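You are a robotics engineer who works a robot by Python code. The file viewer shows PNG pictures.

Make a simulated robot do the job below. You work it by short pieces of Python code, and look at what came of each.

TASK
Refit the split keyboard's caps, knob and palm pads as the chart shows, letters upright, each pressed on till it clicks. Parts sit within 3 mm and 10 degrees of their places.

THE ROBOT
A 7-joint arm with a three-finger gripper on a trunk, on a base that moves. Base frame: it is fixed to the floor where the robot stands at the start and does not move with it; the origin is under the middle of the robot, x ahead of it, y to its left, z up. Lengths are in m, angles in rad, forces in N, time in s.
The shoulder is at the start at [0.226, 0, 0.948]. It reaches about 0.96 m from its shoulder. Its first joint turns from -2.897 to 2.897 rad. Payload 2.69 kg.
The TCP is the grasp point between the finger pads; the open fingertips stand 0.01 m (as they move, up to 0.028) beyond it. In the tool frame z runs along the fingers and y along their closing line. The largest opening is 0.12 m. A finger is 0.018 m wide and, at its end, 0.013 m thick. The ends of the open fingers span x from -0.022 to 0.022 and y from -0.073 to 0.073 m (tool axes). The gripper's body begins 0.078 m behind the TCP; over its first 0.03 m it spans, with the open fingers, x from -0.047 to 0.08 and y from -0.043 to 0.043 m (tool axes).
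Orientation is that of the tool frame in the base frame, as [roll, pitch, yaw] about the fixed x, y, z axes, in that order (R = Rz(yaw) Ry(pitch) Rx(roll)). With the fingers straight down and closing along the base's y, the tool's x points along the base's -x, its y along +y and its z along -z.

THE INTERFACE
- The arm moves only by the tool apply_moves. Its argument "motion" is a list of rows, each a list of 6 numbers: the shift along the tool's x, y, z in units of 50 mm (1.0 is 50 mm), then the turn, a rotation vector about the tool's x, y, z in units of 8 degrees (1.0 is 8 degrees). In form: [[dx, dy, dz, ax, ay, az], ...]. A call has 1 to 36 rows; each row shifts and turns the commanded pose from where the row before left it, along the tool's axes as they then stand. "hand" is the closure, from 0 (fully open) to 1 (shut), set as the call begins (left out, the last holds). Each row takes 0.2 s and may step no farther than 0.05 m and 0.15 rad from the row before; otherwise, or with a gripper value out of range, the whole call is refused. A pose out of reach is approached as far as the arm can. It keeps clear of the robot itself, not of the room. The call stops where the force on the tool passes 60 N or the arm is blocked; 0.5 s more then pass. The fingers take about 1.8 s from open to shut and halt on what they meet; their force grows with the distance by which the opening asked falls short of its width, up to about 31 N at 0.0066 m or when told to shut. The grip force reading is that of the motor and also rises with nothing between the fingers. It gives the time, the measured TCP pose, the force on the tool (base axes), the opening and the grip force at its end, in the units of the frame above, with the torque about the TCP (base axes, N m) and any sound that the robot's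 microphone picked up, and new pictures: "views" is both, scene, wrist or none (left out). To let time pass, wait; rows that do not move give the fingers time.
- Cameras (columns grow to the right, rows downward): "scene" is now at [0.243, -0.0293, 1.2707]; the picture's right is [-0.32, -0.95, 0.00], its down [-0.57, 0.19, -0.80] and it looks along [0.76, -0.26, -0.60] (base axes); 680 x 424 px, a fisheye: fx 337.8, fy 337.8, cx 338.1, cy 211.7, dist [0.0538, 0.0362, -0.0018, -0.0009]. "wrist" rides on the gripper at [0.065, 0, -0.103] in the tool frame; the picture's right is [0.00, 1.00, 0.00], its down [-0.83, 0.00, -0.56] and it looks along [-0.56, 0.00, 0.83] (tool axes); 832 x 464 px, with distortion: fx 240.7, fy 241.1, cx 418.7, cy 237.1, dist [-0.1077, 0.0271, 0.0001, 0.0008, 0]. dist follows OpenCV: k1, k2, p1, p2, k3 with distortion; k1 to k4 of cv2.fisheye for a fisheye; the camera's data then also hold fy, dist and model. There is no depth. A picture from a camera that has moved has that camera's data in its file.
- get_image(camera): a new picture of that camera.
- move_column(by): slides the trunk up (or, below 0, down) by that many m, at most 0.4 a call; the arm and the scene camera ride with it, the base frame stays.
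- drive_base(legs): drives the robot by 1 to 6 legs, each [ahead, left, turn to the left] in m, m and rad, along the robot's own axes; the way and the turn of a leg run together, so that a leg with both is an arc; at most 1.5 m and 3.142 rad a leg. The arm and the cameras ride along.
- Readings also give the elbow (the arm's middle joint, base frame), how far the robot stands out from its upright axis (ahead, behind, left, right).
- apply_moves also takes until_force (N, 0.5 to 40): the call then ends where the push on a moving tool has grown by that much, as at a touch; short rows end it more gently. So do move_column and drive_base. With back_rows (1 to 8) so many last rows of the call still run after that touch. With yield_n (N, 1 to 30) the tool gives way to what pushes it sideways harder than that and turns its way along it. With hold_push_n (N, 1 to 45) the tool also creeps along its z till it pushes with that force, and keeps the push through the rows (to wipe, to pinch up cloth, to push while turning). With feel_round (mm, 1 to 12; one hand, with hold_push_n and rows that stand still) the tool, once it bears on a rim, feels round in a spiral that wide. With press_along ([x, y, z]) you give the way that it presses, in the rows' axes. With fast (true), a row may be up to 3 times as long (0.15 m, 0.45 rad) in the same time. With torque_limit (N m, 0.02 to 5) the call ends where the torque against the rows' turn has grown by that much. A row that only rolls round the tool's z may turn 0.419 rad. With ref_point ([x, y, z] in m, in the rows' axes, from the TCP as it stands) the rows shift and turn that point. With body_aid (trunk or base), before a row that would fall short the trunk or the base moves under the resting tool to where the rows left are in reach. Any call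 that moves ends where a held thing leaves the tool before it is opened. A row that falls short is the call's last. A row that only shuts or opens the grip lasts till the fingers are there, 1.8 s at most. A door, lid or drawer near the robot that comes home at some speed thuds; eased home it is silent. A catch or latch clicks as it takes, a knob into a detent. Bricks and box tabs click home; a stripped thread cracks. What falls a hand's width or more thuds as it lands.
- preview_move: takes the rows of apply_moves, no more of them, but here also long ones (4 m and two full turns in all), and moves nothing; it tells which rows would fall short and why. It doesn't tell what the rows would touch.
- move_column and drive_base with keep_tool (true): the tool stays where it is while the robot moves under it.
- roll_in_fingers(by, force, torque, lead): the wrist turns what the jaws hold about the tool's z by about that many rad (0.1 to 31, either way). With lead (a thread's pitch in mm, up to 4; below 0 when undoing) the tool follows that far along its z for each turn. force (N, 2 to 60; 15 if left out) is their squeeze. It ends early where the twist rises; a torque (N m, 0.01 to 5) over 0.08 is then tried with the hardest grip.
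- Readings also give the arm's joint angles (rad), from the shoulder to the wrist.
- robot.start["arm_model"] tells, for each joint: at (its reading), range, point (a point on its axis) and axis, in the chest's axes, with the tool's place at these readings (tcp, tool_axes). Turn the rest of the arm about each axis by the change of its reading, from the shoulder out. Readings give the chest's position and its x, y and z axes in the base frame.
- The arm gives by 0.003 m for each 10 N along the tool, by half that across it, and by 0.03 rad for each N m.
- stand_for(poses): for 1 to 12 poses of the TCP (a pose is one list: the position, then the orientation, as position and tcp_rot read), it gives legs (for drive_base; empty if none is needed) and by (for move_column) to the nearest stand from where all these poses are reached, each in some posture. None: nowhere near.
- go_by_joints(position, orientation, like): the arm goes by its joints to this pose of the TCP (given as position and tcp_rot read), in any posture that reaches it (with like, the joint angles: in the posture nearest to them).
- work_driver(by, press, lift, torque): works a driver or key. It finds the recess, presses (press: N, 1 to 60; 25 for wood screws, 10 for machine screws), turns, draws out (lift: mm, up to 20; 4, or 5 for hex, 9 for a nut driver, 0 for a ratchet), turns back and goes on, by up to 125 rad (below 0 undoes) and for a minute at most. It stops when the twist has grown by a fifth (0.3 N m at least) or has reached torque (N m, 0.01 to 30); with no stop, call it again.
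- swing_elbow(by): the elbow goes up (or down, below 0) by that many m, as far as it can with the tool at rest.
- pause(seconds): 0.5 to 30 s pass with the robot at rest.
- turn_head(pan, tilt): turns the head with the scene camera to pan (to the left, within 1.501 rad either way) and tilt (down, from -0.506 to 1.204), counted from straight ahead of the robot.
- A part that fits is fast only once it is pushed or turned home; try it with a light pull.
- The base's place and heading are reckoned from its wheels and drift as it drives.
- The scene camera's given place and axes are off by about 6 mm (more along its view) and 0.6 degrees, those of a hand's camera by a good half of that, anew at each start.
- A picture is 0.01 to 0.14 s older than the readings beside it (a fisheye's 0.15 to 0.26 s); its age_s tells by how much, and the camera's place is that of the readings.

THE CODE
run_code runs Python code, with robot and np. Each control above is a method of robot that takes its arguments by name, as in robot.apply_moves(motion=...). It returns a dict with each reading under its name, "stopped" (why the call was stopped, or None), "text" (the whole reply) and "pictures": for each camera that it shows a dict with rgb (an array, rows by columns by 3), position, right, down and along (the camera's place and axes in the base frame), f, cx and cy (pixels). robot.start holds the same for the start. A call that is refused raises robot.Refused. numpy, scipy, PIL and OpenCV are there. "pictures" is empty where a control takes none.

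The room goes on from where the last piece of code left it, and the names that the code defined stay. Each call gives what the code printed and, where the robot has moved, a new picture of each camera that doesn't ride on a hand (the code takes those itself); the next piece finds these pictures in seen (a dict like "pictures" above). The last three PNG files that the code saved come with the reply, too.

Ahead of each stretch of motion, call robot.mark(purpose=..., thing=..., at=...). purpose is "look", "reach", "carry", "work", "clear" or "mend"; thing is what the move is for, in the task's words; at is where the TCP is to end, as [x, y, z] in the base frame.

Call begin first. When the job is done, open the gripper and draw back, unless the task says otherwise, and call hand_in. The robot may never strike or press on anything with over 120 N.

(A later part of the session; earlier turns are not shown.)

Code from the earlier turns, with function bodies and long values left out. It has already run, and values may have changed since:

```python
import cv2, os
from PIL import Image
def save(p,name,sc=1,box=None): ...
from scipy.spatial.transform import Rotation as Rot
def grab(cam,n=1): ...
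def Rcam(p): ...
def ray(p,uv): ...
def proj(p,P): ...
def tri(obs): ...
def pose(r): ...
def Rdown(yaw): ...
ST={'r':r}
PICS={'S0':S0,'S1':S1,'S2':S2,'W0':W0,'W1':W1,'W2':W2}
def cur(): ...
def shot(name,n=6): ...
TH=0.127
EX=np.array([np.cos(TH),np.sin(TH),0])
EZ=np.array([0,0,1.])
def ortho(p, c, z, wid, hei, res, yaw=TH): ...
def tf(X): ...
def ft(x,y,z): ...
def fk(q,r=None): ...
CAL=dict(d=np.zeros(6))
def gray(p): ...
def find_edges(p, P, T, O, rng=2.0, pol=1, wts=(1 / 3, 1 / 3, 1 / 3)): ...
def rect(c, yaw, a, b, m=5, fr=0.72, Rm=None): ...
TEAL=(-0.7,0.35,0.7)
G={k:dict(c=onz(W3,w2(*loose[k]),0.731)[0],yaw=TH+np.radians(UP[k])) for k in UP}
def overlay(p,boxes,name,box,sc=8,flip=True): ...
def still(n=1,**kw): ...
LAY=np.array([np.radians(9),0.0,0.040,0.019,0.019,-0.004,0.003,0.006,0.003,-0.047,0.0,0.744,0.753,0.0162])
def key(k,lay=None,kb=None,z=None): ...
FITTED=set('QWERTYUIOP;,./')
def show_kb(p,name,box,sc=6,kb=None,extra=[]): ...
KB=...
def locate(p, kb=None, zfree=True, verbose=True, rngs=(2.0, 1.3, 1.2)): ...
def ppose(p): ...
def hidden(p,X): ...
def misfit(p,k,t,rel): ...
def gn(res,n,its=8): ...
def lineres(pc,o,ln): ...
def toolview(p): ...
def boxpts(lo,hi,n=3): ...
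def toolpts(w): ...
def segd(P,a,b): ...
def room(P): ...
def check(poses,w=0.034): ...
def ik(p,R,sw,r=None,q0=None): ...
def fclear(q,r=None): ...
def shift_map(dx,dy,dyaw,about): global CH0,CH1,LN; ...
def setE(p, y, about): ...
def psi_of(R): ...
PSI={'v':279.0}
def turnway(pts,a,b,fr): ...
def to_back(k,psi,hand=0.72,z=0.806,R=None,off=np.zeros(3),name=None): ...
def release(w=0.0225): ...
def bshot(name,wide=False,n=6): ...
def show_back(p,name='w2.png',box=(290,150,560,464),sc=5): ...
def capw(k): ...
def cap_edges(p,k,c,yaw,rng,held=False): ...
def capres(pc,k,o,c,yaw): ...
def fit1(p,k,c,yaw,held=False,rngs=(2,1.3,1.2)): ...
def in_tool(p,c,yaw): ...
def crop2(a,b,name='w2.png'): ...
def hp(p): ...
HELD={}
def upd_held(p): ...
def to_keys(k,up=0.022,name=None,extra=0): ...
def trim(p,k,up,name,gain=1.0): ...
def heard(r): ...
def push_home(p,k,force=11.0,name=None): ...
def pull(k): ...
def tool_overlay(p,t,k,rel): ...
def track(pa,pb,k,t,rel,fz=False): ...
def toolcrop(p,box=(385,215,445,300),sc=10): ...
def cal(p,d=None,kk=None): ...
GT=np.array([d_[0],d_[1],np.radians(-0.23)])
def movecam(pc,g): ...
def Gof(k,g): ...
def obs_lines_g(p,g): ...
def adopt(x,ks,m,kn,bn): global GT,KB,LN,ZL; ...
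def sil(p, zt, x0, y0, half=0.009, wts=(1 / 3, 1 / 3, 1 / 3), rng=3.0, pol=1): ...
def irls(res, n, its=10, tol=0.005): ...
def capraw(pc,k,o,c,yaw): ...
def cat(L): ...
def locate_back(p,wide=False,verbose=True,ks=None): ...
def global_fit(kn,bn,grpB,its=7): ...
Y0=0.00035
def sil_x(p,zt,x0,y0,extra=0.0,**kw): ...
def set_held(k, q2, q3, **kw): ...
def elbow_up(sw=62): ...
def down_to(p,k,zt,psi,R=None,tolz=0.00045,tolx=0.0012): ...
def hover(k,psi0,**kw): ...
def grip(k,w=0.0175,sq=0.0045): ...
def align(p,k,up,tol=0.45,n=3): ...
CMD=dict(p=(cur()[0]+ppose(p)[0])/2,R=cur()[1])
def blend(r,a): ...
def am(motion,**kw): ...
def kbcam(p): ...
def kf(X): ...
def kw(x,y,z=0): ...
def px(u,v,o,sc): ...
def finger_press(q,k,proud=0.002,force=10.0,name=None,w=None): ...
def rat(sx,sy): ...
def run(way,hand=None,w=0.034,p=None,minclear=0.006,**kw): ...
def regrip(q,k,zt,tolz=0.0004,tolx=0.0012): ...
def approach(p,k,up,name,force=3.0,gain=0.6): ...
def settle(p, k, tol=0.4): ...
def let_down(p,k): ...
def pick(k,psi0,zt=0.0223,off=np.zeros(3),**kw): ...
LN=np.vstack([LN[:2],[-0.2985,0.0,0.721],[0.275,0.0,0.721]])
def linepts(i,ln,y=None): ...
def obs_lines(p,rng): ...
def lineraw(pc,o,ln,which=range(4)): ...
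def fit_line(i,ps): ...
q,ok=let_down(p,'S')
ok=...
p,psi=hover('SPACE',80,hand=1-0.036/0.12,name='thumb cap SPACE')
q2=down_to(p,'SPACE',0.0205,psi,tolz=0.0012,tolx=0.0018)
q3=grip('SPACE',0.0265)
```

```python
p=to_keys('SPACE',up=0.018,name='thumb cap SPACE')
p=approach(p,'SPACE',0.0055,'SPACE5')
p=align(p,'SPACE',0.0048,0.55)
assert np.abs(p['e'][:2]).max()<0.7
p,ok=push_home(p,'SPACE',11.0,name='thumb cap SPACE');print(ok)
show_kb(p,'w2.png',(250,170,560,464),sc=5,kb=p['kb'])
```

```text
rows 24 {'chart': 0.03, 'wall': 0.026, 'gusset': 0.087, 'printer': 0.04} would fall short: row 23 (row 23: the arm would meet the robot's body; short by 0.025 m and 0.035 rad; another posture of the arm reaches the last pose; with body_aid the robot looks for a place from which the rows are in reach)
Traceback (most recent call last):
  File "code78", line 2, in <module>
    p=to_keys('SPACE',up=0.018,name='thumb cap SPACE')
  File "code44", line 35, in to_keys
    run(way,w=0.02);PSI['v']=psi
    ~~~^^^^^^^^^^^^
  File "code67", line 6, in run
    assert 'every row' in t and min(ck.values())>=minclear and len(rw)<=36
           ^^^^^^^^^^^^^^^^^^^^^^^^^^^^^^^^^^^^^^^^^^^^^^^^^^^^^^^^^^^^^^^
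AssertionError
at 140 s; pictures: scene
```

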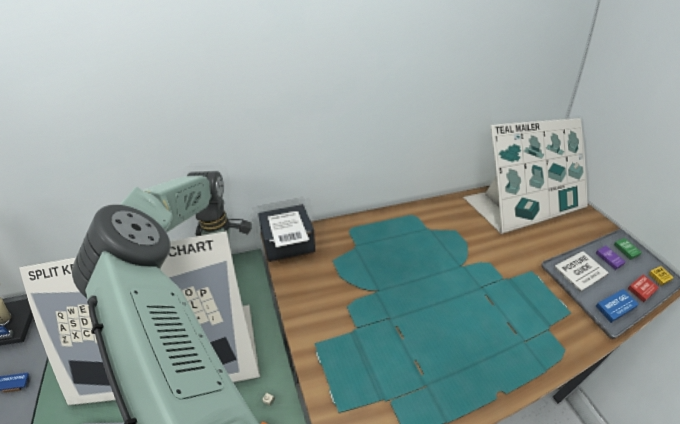

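```python
def over_chart(k,end,psi_end,name=None,w=0.02):
    s=tf(cur()[0]);xd=np.clip(s[0],0.835,0.88)
    pts=[ft(s[0]+np.clip(xd-s[0],-0.008,0.004),s[1],0.81),ft(xd,s[1],0.90),ft(xd-0.008,s[1]+(end[1]-s[1])*0.05,1.05),ft(0.675,s[1]+(end[1]-s[1])*0.6,1.048),ft(*end)]
    run(turnway(pts,PSI['v'],psi_end,(0,0,0.15,0.6,1)),w=w);PSI['v']=psi_end
def drive(leg,keep=True):
    r=robot.drive_base(legs=[leg],keep_tool=keep);ST['r']=r;CMD['p'],CMD['R']=pose(r)
    print('  base',r['robot x, y, heading'],'shoulder',tf(fk(r['joint angles'])[0][1]),'tcp',tf(r['position']),r['stopped'],heard(r),[l for l in r['text'].split('\n') if 'bump' in l or 'short' in l])
def relocate(p,rngs=(4,3,2,1.3,1.2)):
    global KB
    kb,dz=locate(p,rngs=rngs);kb,dz=locate(p,kb=kb,verbose=False)
    shift_map(kb[0]-KB[0],kb[1]-KB[1],(kb[2]-KB[2]),np.r_[KB[:2],0]);KB=kb.copy();locate(p)
def shift_map(dx,dy,dyaw,about):
    Rz=Rot.from_euler('z',dyaw).as_matrix();f=lambda X:(X-about)@Rz.T+about+np.array([dx,dy,0])
    for k in G: G[k]=dict(c=f(G[k]['c']),yaw=G[k]['yaw']+dyaw)
    for i in range(4):
        if i<2: a=tf(f(linepts(i,LN[i],np.array([-0.2,0.2]))));s=(a[1,0]-a[0,0])/(a[1,1]-a[0,1]);LN[i,:2]=[a[0,0]-s*a[0,1],s]
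        else: a=tf(f(linepts(i,LN[i],np.array([0.75,0.95]))));s=(a[1,1]-a[0,1])/(a[1,0]-a[0,0]);LN[i,:2]=[a[0,1]-s*(a[0,0]-0.85),s]
    MAPT.append((dx,dy,dyaw,about.copy()))
MAPT=[]
over_chart('SPACE',(0.55,-0.02,0.93),150,w=0.028)
drive([0,0,0.21])
def down_keys(k,up=0.018,hl=0.009,w=0.02):
    t,rel=HELD['t'],HELD['rel'];c,y=key(k);R=Rdown(y-rel);tgt=c+EZ*up-R@t;psi=psi_of(R)%360;e=tf(tgt)
    way=turnway([ft(e[0]+0.008,e[1],e[2]+0.045),tgt],PSI['v'],psi,(0.95,1));way[-1]=(tgt,R);run(way,w=w);PSI['v']=psi
    p=shot(k+'4');p['fitted']=set(FITTED);p['held']=hl;return p
p=down_keys('SPACE',0.02,w=0.028);relocate(p);upd_held(p);misfit(p,'SPACE',HELD['t'],HELD['rel'])
show_kb(p,'w2.png',(250,170,560,464),sc=5,kb=p['kb'])
```

```text
rows 19 {'chart': 0.03, 'wall': 0.026, 'gusset': 0.087, 'printer': 0.04} 
  t 144.1 err [ 0.7963 -0.6235  1.7   ] F [0.4, 0.4, -0.3] w 0.0273 18.6 q [-1.74, 1.871, 1.372, 2.117, 1.211, 1.58, 0.103]
  base [0.3649, -0.5686, 0.33] shoulder [ 0.2254 -0.2002  1.0386] tcp [ 0.5509 -0.0205  0.9321] None [] []
  rows 7 {'chart': 0.109, 'wall': 0.34, 'gusset': 0.155, 'printer': 0.362} 
  t 148.3 err [ 0.0349 -0.0911  2.7446] F [0.0, 0.1, -0.5] w 0.0273 18.5 q [-1.869, 1.775, 1.653, 2.45, 1.499, 1.361, -0.18]
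  kb shift mm [-0.061  -1.0254] yaw 0.03 dz 0.93 sd [0.0169 0.0183 0.1964 0.0305] rms 0.76 adfzxcvhjlnmOKTUWPBG.S,I/E;YRQ
  kb shift mm [ 0. -0.] yaw 0.00 dz 0.93 sd [0.0169 0.0183 0.1964 0.0305] rms 0.76 adfzxcvhjlnmOKTUWPBG.S,I/E;YRQ
  held at [ 0.7987  0.3657 20.4171] rel 180.4 ncc 0.92
  cap off: tool x 0.16 y -0.40, above seat 23.14 mm, yaw -0.09 deg, tilt [ 0.0517 -0.215 ]
at 148 s; pictures: scene, w2.png
```

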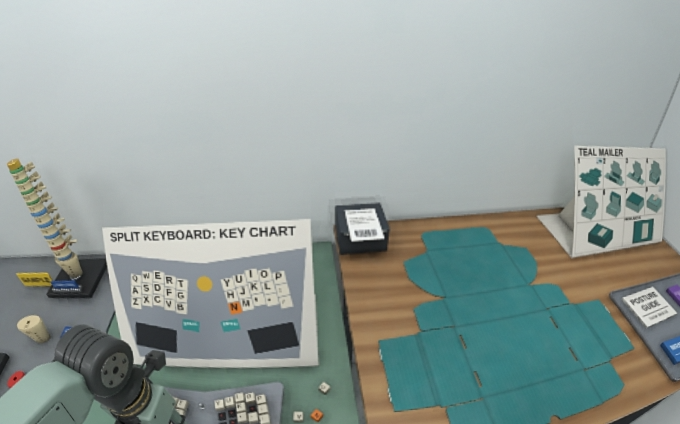

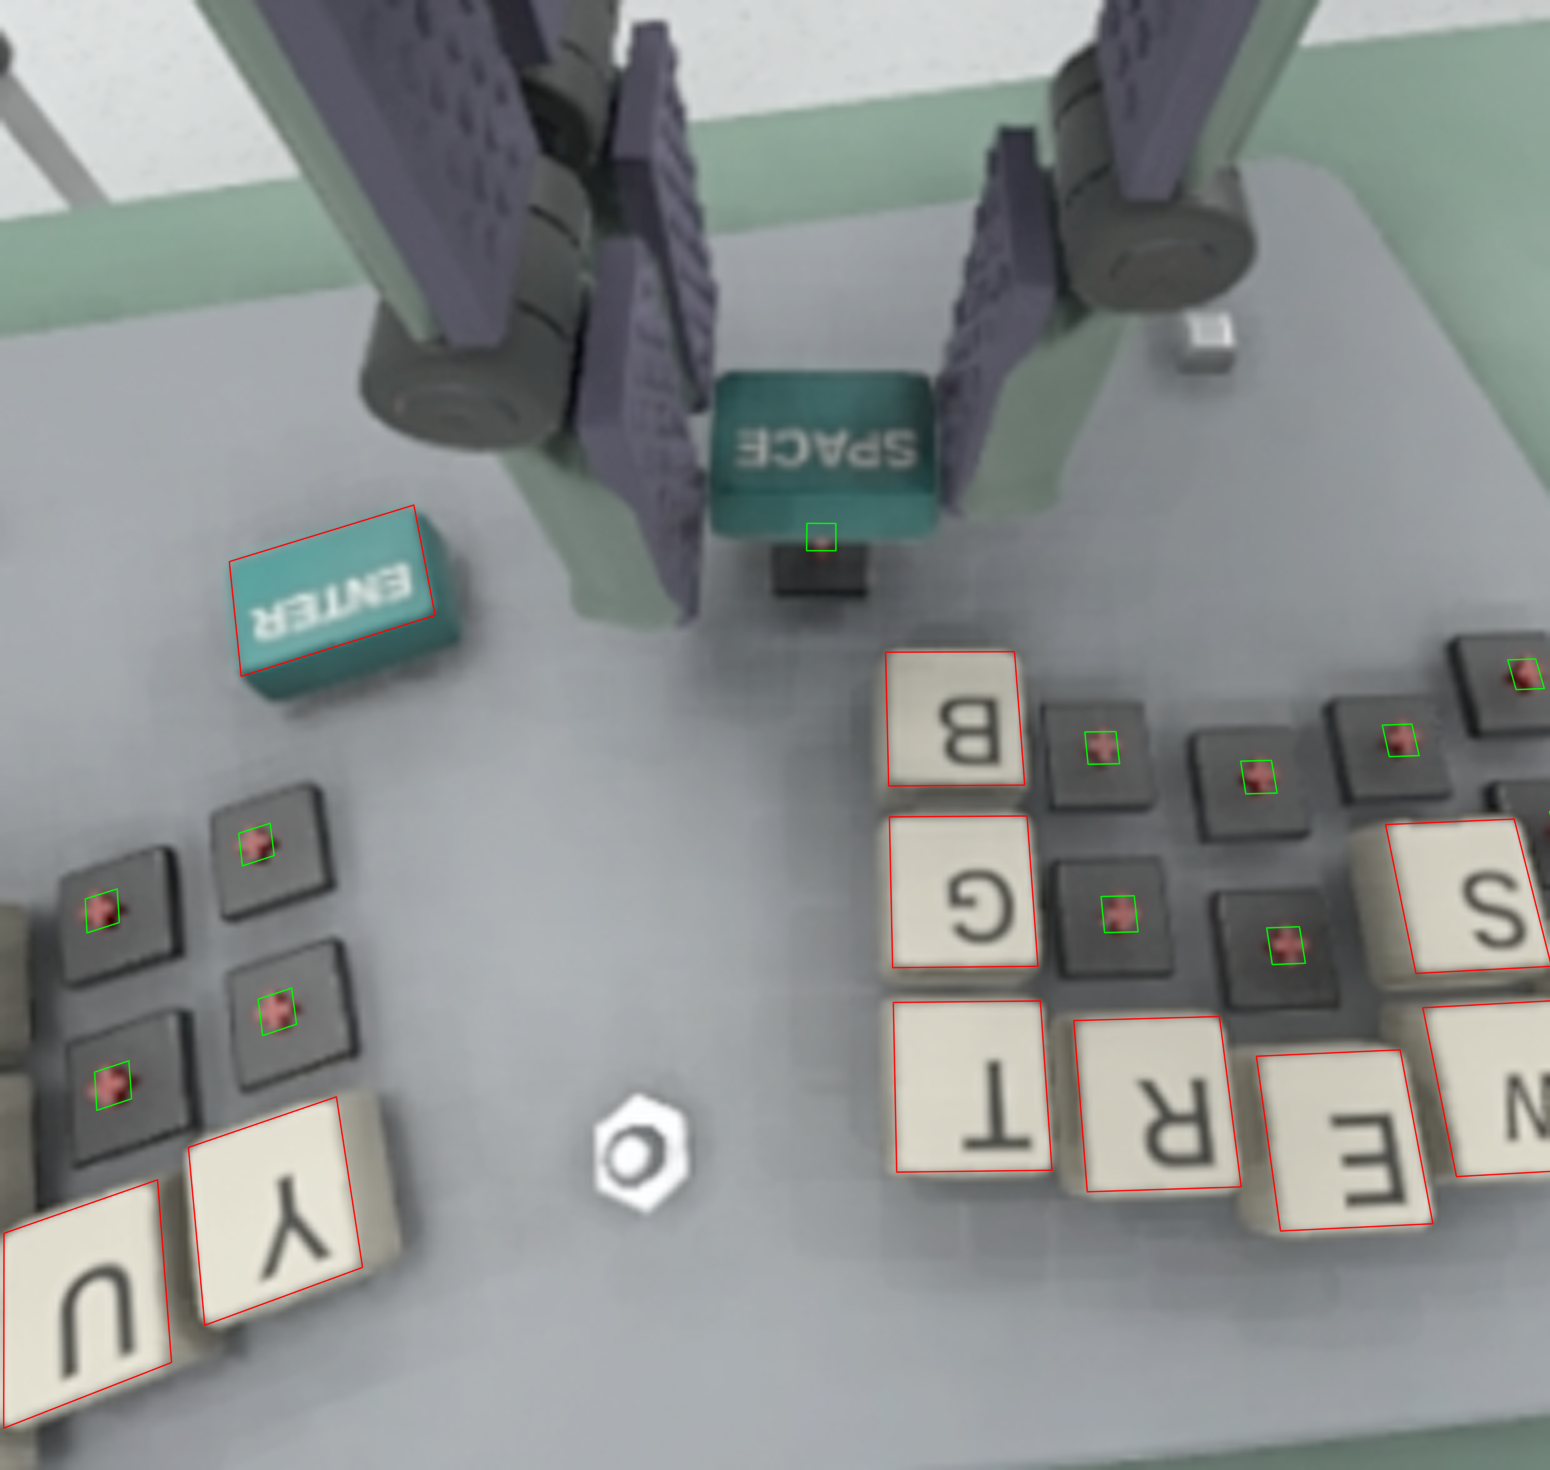

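```python
p=approach(p,'SPACE',0.0055,'SPACE5')
p=align(p,'SPACE',0.0048,0.55)
assert np.abs(p['e'][:2]).max()<0.7
p,ok=push_home(p,'SPACE',11.0,name='thumb cap SPACE');print(ok)
if ok:
    robot.mark(purpose='clear',thing='thumb cap SPACE',at=[float(v) for v in cur()[0]+EZ*0.04])
    r=release(0.033);print(r['contact_force'],heard(r));FITTED.add('SPACE')
```

```text
cap off: tool x 0.16 y -0.40, above seat 23.14 mm, yaw -0.09 deg, tilt [ 0.0517 -0.215 ]
  F [0.3, 0.7, -0.7] []
  kb shift mm [-0.7645  1.6133] yaw 0.09 dz -0.44 sd [0.0168 0.0172 0.1976 0.0254] rms 0.81 adfzxcvhjnmOKTUWBG.S,I/E;YRQ
  held at [ 0.7679  0.361  20.4171] rel 180.3 ncc 0.95
  cap off: tool x 1.01 y -1.09, above seat 5.88 mm, yaw -0.10 deg, tilt [0.0163 0.2302]
  cmd [-0.8081  0.8108  1.0757] F [-0.1, -1.0, 0.4] [-1.857, 1.756, 1.714, 2.456, 1.566, 1.339, -0.199]
  kb shift mm [-0.1693  0.6195] yaw 0.09 dz 0.24 sd [0.0162 0.0172 0.1925 0.0252] rms 0.84 adfzxcvhjlnmKTUWBG.S,I/E;YRQ
  held at [ 0.7641  0.3596 20.4171] rel 180.3 ncc 0.95
  cap off: tool x -0.80 y -0.10, above seat 4.14 mm, yaw -0.07 deg, tilt [-0.015  0.164]
  cmd [0.6344 0.03   0.0009] F [0.2, 0.4, 0.4] [-1.855, 1.756, 1.712, 2.452, 1.564, 1.34, -0.199]
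  kb shift mm [ 0.0088 -0.218 ] yaw -0.02 dz 0.37 sd [0.0169 0.0168 0.1978 0.0251] rms 0.86 adfzxcvhjlnmKTUWBG.S,I/E;YRQ
  held at [ 0.7667  0.3592 20.4171] rel 180.3 ncc 0.95
  cap off: tool x 0.31 y -0.52, above seat 4.43 mm, yaw -0.10 deg, tilt [-0.0382  0.2392]
  >>> heard: snap
  F [-0.3, -0.3, -2.2] ['heard: snap', "stopped in row 6: the force on the tool changed by as much as was asked; the commanded pose now lies on the row's line, as far along as the tool got"]
  kb shift mm [-0.2618 -0.6437] yaw 0.10 dz -0.30 sd [0.0169 0.0167 0.1968 0.0237] rms 0.91 adfzxcvhjlnmKTUWBG.S,I/E;YRQ
  held at [ 0.7532  0.3598 20.4171] rel 180.3 ncc 0.96
  cap off: tool x 0.00 y -0.23, above seat -0.49 mm, yaw -0.11 deg, tilt [0.0428 0.1508]
True
[0.3, 0.6, 0.0] ['mean force: [0.23, -0.26, -1.07]']
at 154 s; pictures: scene
```

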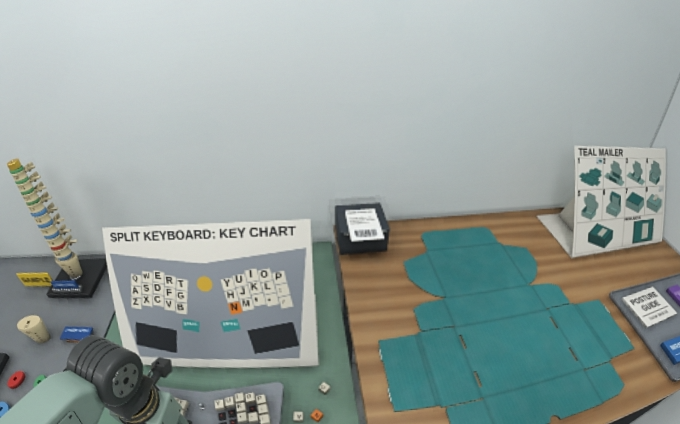

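```python
def tomap(p,since):
    # camera of an older picture, in the present map frame
    q=dict(cal(p))
    for dx,dy,dyaw,about in MAPT[since:]:
        Rz=Rot.from_euler('z',dyaw).as_matrix();q['position']=Rz@(q['position']-about)+about+np.array([dx,dy,0])
        for k in('right','down','along'): q[k]=Rz@q[k]
    q['rgb']=p['rgb'];return q
def bright(im,g=0.5): return (255*(im/255.)**g).astype(np.uint8)
ims=[]
for n in ('B1','B2','G1','W5'):
    q=tomap(PICS[n],0) if n[0]!='W' else dict(movecam(tomap(PICS[n],0),GT),rgb=PICS[n]['rgb'])
    ims.append(bright(ortho(q,G['padL']['c'],0.733,0.11,0.11,0.00025)[0]))
Image.fromarray(np.hstack(ims)).save('w.png')
# chart: homography from key centres to keyboard plane, in picture W2 / S3
S5=grab('scene',10);PICS['S5']=S5
save(S5,'s.png',7,(95,210,330,380))
ims=[]
for n in ('W10','SPACE4','S4','W11'):
    q=dict(kbcam(PICS[n])) if n=='SPACE4' else tomap(PICS[n],0);q['rgb']=PICS[n]['rgb']
    ims.append(ortho(q,kw(-0.073,0.097),LAY[12]-0.010,0.04,0.04,0.0001,KB[2])[0])
Image.fromarray(np.hstack(ims)).save('w2.png')
```

```text
at 154 s; pictures: w.png, s.png, w2.png
```

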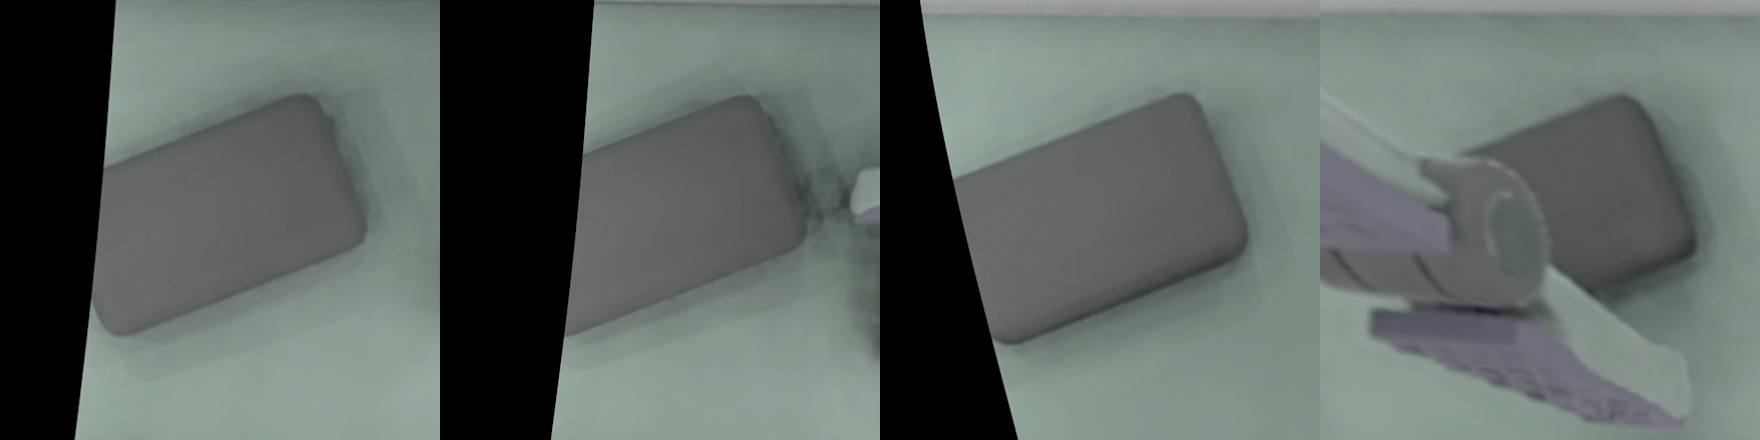

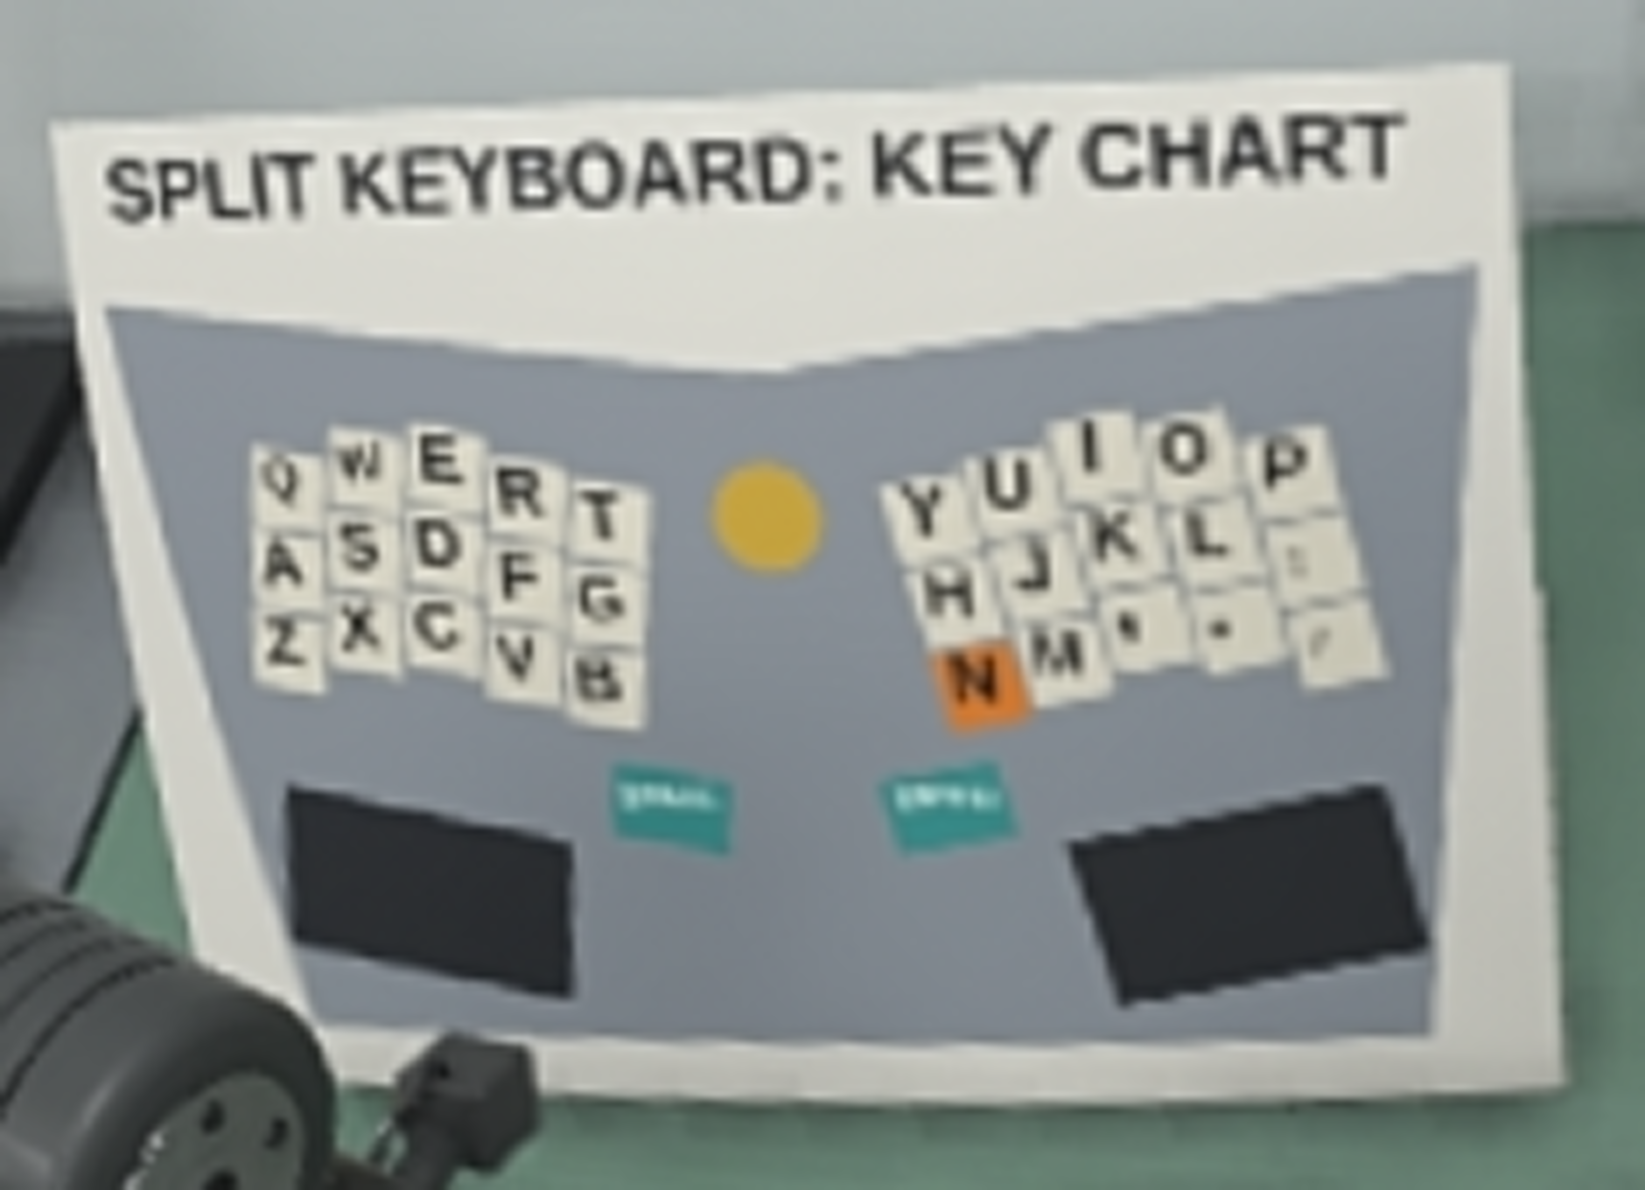

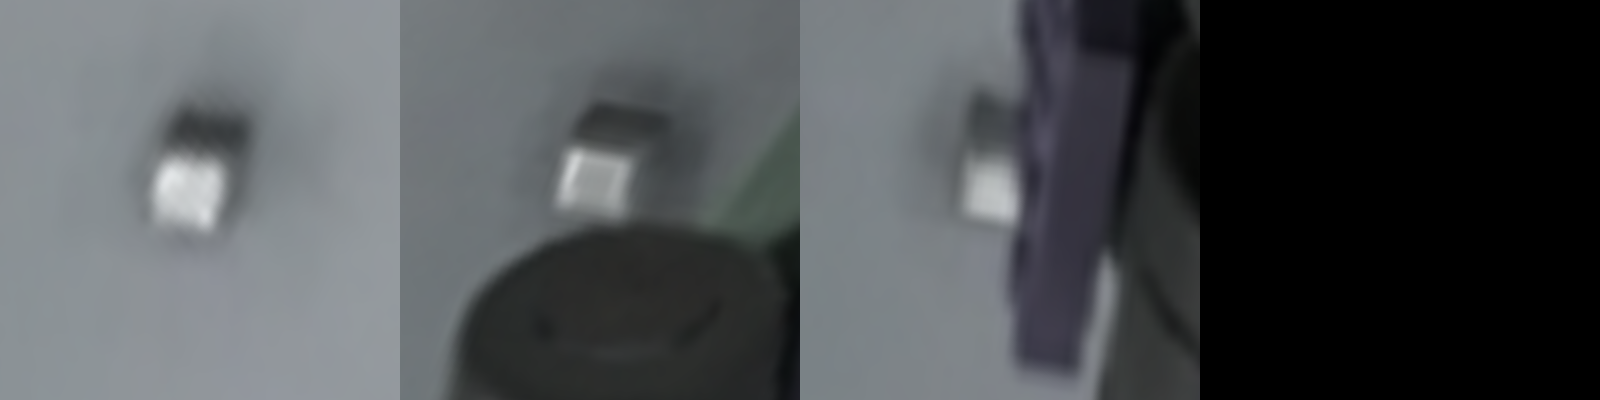

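```python
def blob(p,pc,X,rad=0.0065):
    uv=proj(pc,X)[0];R=rad*p['f']/np.linalg.norm(X-pc['position'])+1;g=p['rgb'].astype(float).mean(2)
    for it in range(4):
        u0,v0=int(round(uv[0])),int(round(uv[1]));h=int(R)+2
        if u0<h or v0<h or u0>831-h or v0>463-h: return None
        V,U=np.mgrid[v0-h:v0+h+1,u0-h:u0+h+1];W=g[V,U];m=np.hypot(U-uv[0],V-uv[1])<R;bg=np.median(W[~m]);mx=np.percentile(W[m],95)
        if mx-bg<25: return None
        W=np.clip((W-bg)/(mx-bg)-0.35,0,0.25)*m;uv=np.array([(W*U).sum(),(W*V).sum()])/W.sum()
    return uv
STUD={}
for sg,nm in((1,'padL'),(-1,'padR')):
    X0=kw(-0.0718,sg*0.0975,-0.0105);ob=[]
    for n,p_ in PICS.items():
        if 'kb' not in p_ or n=='W9': continue
        pc=kbcam(p_);X=np.r_[p_['kb'][:2],LAY[12]+p_['dz']]+Rot.from_euler('z',p_['kb'][2]).as_matrix()@kf(X0)
        v=X0-pc['position']
        if v@pc['along']/np.linalg.norm(v)<0.6 or hidden(p_,X+np.array([[0,0,0],[.006,0,0],[-.006,0,0],[0,.006,0],[0,-.006,0]])).any(): continue
        uv=blob(p_,pc,X0)
        if uv is not None: ob.append((n,pc,uv))
    X,e=tri([(a,b) for n,a,b in ob]);print(nm,kf(X)*1e3,[(o[0],tuple(x)) for o,x in zip(ob,np.array(e).tolist())]);STUD[nm]=kf(X)
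def half(k_side,u,l):
    a=-k_side*LAY[0];return np.array([u*np.cos(a)-k_side*l*np.sin(a),k_side*LAY[2]+u*np.sin(a)+k_side*l*np.cos(a)])
def tohalf(s,P):
    a=-s*LAY[0];d=np.array([P[0],P[1]-s*LAY[2]]);return np.array([d@[np.cos(a),np.sin(a)],s*(d@[-np.sin(a),np.cos(a)])])
print(tohalf(1,STUD['padL'])*1e3,tohalf(-1,STUD['padR'])*1e3)
s7=lambda u,v:(95+(u+.5)/7-.5,210+(v+.5)/7-.5)
kp=lambda k,du,dl,s:half(s,*(tohalf(s,kf(key(k)[0]))+[du,dl]))
src=[s7(253,443),s7(254,682),s7(653,491),s7(642,730),s7(880,487),s7(952,738),s7(1326,423),s7(1391,677),s7(729,857),s7(901,857),s7(768,517)]
h=.009;dst=[kp('Q',h,h,1),kp('Z',-h,h,1),kp('T',h,-h,1),kp('B',-h,-h,1),kp('Y',h,-h,-1),kp('N',-h,-h,-1),kp('P',h,h,-1),kp('/',-h,h,-1),kp('SPACE',-h,-.0137,1),kp('ENTER',-h,-.0137,-1),np.array([.01974,0])]
nrm=lambda L:(lambda d:d[:,:2]/d[:,2:])(ray(S5,L)@Rcam(S5))
Hm,_=cv2.findHomography(nrm(src),np.array(dst)*1e3);ap=lambda L:cv2.perspectiveTransform(nrm(L)[None],Hm)[0]
print(np.abs(ap(src)-np.array(dst)*1e3).max())
for s,L in((1,[(287,786),(572,844),(575,1000),(294,942)]),(-1,[(1383,784),(1068,845),(1121,1008),(1431,947)])):
    P=ap([s7(*x) for x in L]);print([tohalf(s,x*1e-3)*1e3 for x in P],'centre',tohalf(s,P.mean(0)*1e-3)*1e3)
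```

```text
padL [-70.982   97.4211  -9.6675] [('W10', (0.1, -0.2)), ('K4', (0.1, 0.1)), ('K5', (0.1, 0.0)), ('K6', (0.0, -0.1)), ('K7', (0.0, -0.1)), ('K9', (-0.1, -0.1)), ('S9', (0.1, 0.5))]
padR [-70.986  -96.9659 -10.2988] [('S4', (-0.5, -0.3)), ('K6', (-0.2, 0.4)), ('K9', (-0.2, -0.2)), ('S6', (0.0, -0.0)), ('S9', (-0.2, -0.3)), ('SPACE4', (1.1, 0.1)), ('SPACE5', (1.0, 0.3)), ('SPACE6', (-0.4, -0.3)), ('SPACE7', (-0.5, 0.2))]
[-79.8747  44.2228] [-79.7996  43.7739]
0.9761415529458333
[array([-59.2249,  79.2233]), array([-59.0564,   7.4412]), array([-99.597 ,   6.8916]), array([-100.0751,   78.9603])] centre [-79.4883  43.1291]
[array([-58.2995,  79.6926]), array([-58.6964,   8.4218]), array([-100.1584,    8.7621]), array([-99.041 ,  80.5042])] centre [-79.0488  44.3452]
at 154 s; pictures: none, as the robot has not moved
```

```python
ZTAB=0.7215
def padpts(pc,c,yaw,geo,m=7):
    # c: centre of underside; geo=(a,b,h,rho): size along up, along left, height, edge radius -> silhouette points
    a,b,h,rho=geo;P,T,O,sd=rect(c,yaw,a,b,m,0.62);v=pc['position']-P;facing=(v*O).sum(1)>0
    C=P-O*rho+EZ*np.where(facing,rho,h-rho)[:,None];v=pc['position']-C;n=np.cross(T,v);n/=np.linalg.norm(n,axis=1)[:,None];n*=np.sign((n*O).sum(1))[:,None]
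    return C+n*rho,T,O,sd
def pad_edges(p,pc,c,yaw,geo,rng,wts=(-0.5,1.2,-0.4),skip=True):
    P,T,O,sd=padpts(pc,c,yaw,geo);q=dict(pc);q['E']=-CAL['d'];q['g']=gray(p);q['model']='radial';q['r']=p['r']
    q['f']=p['f'];q['fy']=p['fy'];q['dist']=p['dist']
    v=P-pc['position'];ok=((v@pc['along'])/np.linalg.norm(v,axis=1)>0.55)&~(hidden(q,P+O*.002)|hidden(q,P-O*.002))
    m,n,st=find_edges(q,P,T,O,rng,-1,wts);return m,n,np.clip((st-1)/5,0,1)*ok
GEO=np.array([0.040,0.072,0.012,0.003])
def mapcam(n):
    if n[0]=='W': return movecam(tomap(PICS[n],0),GT)
    return tomap(PICS[n],0)
def fit_pad(ps,c,yaw,geo,freegeo=False,rngs=(4,2.5,1.5),**kw):
    c=c.copy();geo=geo.copy()
    for rng in rngs:
        ob=[pad_edges(p_,pc,c,yaw,geo,rng,**kw) for p_,pc in ps]
        def res(y):
            return (np.r_[y[:3]/20,y[3:]/(2 if freegeo else 1e-3)],)+cat([(((proj(pc,padpts(pc,c+np.r_[y[:2],0]*1e-3,yaw+y[2]*1e-2,geo+y[3:]*1e-3)[0])-o[0])*o[1]).sum(1)/0.4,o[2]) for (p_,pc),o in zip(ps,ob)])
        y,sd,rms=irls(res,7);c+=np.r_[y[:2],0]*1e-3;yaw+=y[2]*1e-2;geo+=y[3:]*1e-3
    print('  pad',tf(c),'%.2f'%np.degrees(yaw-TH),geo*1e3,'sd',sd,'rms %.2f'%rms,[int((o[2]>0).sum()) for o in ob]);return c,yaw,geo
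ps=[(PICS[n],mapcam(n)) for n in ('W3','W4','W5','W6','B1','B2','B3','G1','G2','S1','SPACE1')]
c=G['padL']['c'].copy();c[2]=ZTAB
cP,yP,GEO=fit_pad(ps,c,TH+np.radians(21),GEO,True)
G['padL']=dict(c=cP+EZ*GEO[2],yaw=yP)
```

```text
pad [ 0.9052 -0.0769  0.7215] 21.12 [42.0793 71.9706 15.8815  6.8097] sd [0.0744 0.1156 0.2233 0.1233 0.2708 0.174  0.218 ] rms 0.62 [28, 15, 11, 7, 20, 16, 16, 21, 18, 0, 21]
at 154 s; pictures: none, as the robot has not moved
```

```python
def toolpts(w):
    th=np.linspace(0,2*np.pi,12,endpoint=False)
    return np.vstack([boxpts((-.022,w/2,0),(.022,w/2+.013,.035)),boxpts((-.009,-w/2-.013,0),(.009,-w/2,.035)),boxpts((-.024,0,-.07),(.024,w/2+.025,0)),boxpts((-.012,-w/2-.025,-.07),(.012,0,0)),
      boxpts((-.027,-.043,-.14),(.027,.043,-.078)),boxpts((-.047,-.018,-.135),(-.027,.018,-.085)),boxpts((.055,-.016,-.135),(.088,.016,-.092)),
      np.vstack([np.c_[r*np.cos(th),r*np.sin(th),0*th+z] for r,z in((.036,-.15),(.038,-.18),(.04,-.205),(.05,-.235))])])
p,psi=hover('padL',111,hand=1-0.052/0.12,name='left palm pad',off=-EX*0.003,z=0.81)
cP,yP,_=fit_pad([(p,cal(p))],G['padL']['c']-EZ*GEO[2],G['padL']['yaw'],GEO)
def show_pad(p,c,yaw,name='w2.png',box=(230,150,600,464),sc=4):
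    P=padpts(cal(p),c,yaw,GEO)[0];overlay(p,[(P[i*7:i*7+7],(255,0,0)) for i in range(4)],name,box,sc)
show_pad(p,cP,yP)
```

```text
rows 22 {'chart': 0.026, 'wall': 0.009, 'gusset': 0.111, 'printer': 0.163} 
  t 158.4 err [-0.6994 -0.3174 -0.5   ] F [-0.1, 0.0, 0.6] w 0.0515 0.0 q [-0.386, 1.628, 1.681, 0.819, 1.452, 1.532, 0.974]
  tf tcp [ 0.9018 -0.077   0.8095] elbow [ 0.5445 -0.0305  1.0553] wrist [ 0.903  -0.0777  1.0446] forearm axis to chart edge 0.068
  elbow up 0.088 swivel 51.2  []
  back corr [ 0.3 -0.3  0.1  0.2 -0.2  2.5] sd [0.15 0.28 0.18] rms 0.60 HL [13, 11, 0, 0]
  cap in tool (array([ 0.0002, -0.0041,  0.0731]), np.float64(-1.5742967056119017))
  pad [ 0.9051 -0.0773  0.7215] 21.25 [42.0793 71.9707 15.8815  6.8097] sd [0.0909 0.0958 0.519  0.001  0.001  0.001  0.001 ] rms 0.51 [28]
at 160 s; pictures: scene, w2.png
```

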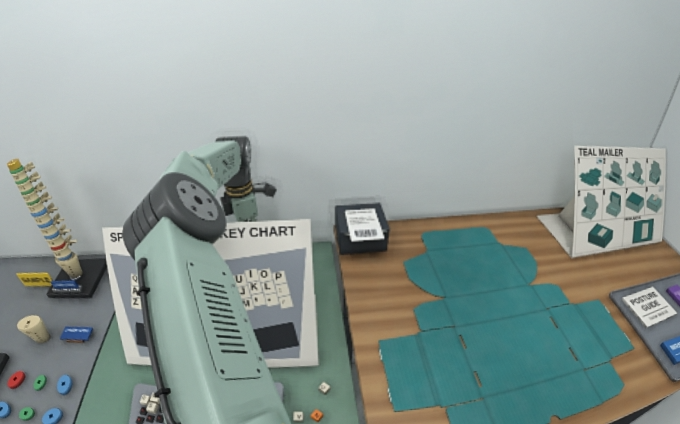

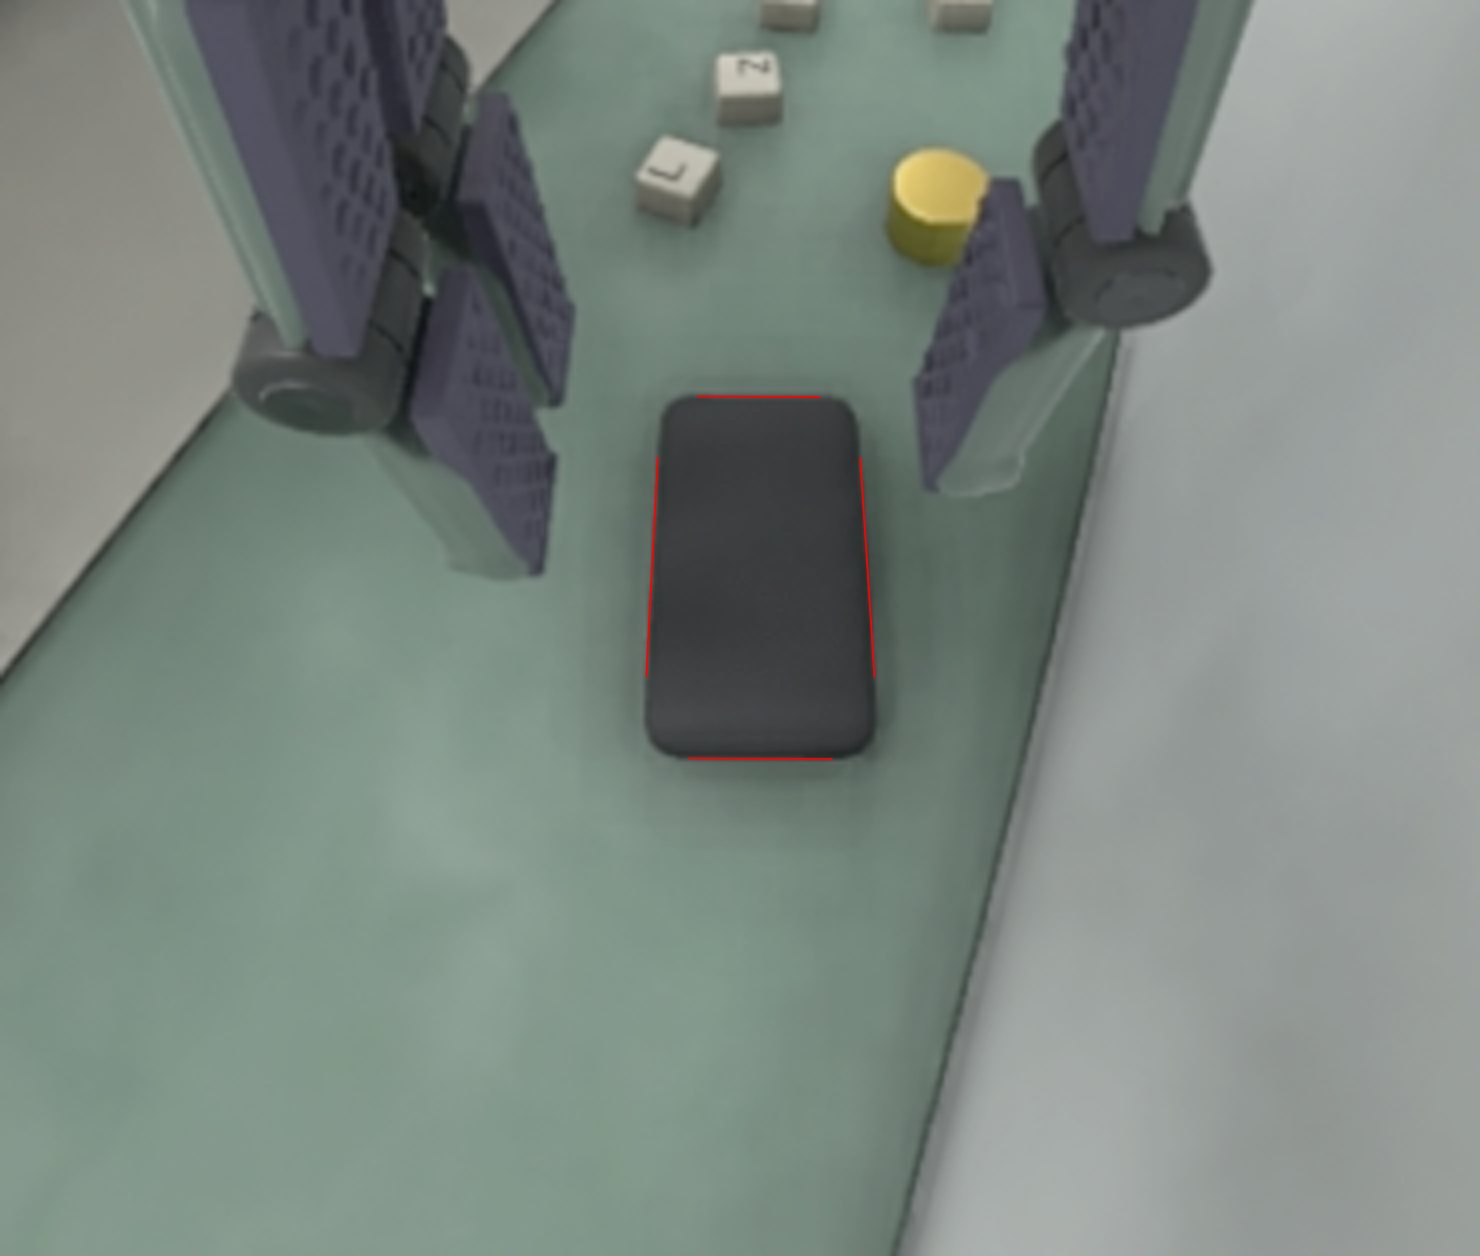

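```python
G['padL']=dict(c=cP+EZ*GEO[2],yaw=yP)
q2=down_to(p,'padL',0.0160,psi,tolz=0.002,tolx=0.003)
r=still(hand=1-0.034/0.12);print(r['grip_width'],r['grip_force'],r['contact_force'])
q3=shot('padL3');locate_back(q3)
def held_pad(p,zb,x0=0.0,rel=-np.pi/2,wts=(-0.5,1.2,-0.4),rngs=(4,2,1.3)):
    # underside centre of the held pad in tool axes, from its two ends
    q=dict(p);q['E']=np.zeros(6);q['g']=gray(p);pt,Rl=ppose(q);pc=cal(q);x=x0;yaw=np.arctan2(Rl[1,1],Rl[0,1])-np.pi/2+rel
    for rng in rngs:
        f=lambda x:(lambda P:((P[0]-pt)@np.eye(3),)+P[1:])(padpts(pc,pt+Rl@np.array([x,Y0,zb]),yaw,GEO))
        P,T,O,sd=padpts(pc,pt+Rl@np.array([x,Y0,zb]),yaw,GEO);m,n,st=find_edges(q,P,T,O,rng,-1,wts)
        P1=padpts(pc,pt+Rl@np.array([x+.001,Y0,zb]),yaw,GEO)[0];e=((m-proj(pc,P))*n).sum(1)/((proj(pc,P1)-proj(pc,P))*n).sum(1)
        es=[np.median(e[(sd==i)&(st>1)]) for i in (1,3)];x+=np.mean(es)*1e-3
    print('  pad in tool x %.2f (ends differ %.2f), underside z %.2f'%(x*1e3,es[0]-es[1],zb*1e3),[np.median(st[sd==i]).round(1) for i in(1,3)]);return np.array([x,Y0,zb])
zb=(ppose(q2)[0][2]+ppose(q3)[0][2])/2-ZTAB
tP=held_pad(q3,zb)
pt,Rl=ppose(q3);show_pad(q3,pt+Rl@tP,G['padL']['yaw'])
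```

```text
forearm will be 0.058 off
  tf tcp [ 0.9062 -0.0754  0.753 ] elbow [ 0.557  -0.061   1.0773] wrist [ 0.9073 -0.0758  0.9878] forearm axis to chart edge 0.055
  swivel 39.7 F [-0.5, -0.3, 0.4] []
  back corr [-1.  -0.1 -0.1 -0.   0.1 -0. ] sd [0.22 1.19 0.19] rms 0.68  [9, 4, 0, 0]
  cap in tool [ 1.7152  1.2402 15.8884] rel -90.0
0.0398 23.6 [0.1, -0.6, 0.6]
  back corr [-0.4 -0.1 -0.9  0.2 -0.1  0.4] sd [0.25 1.19 0.21] rms 0.96  [10, 2, 0, 0]
  pad in tool x 1.21 (ends differ -0.10), underside z 31.81 [np.float64(8.7), np.float64(7.6)]
at 162 s; pictures: scene, w2.png
```

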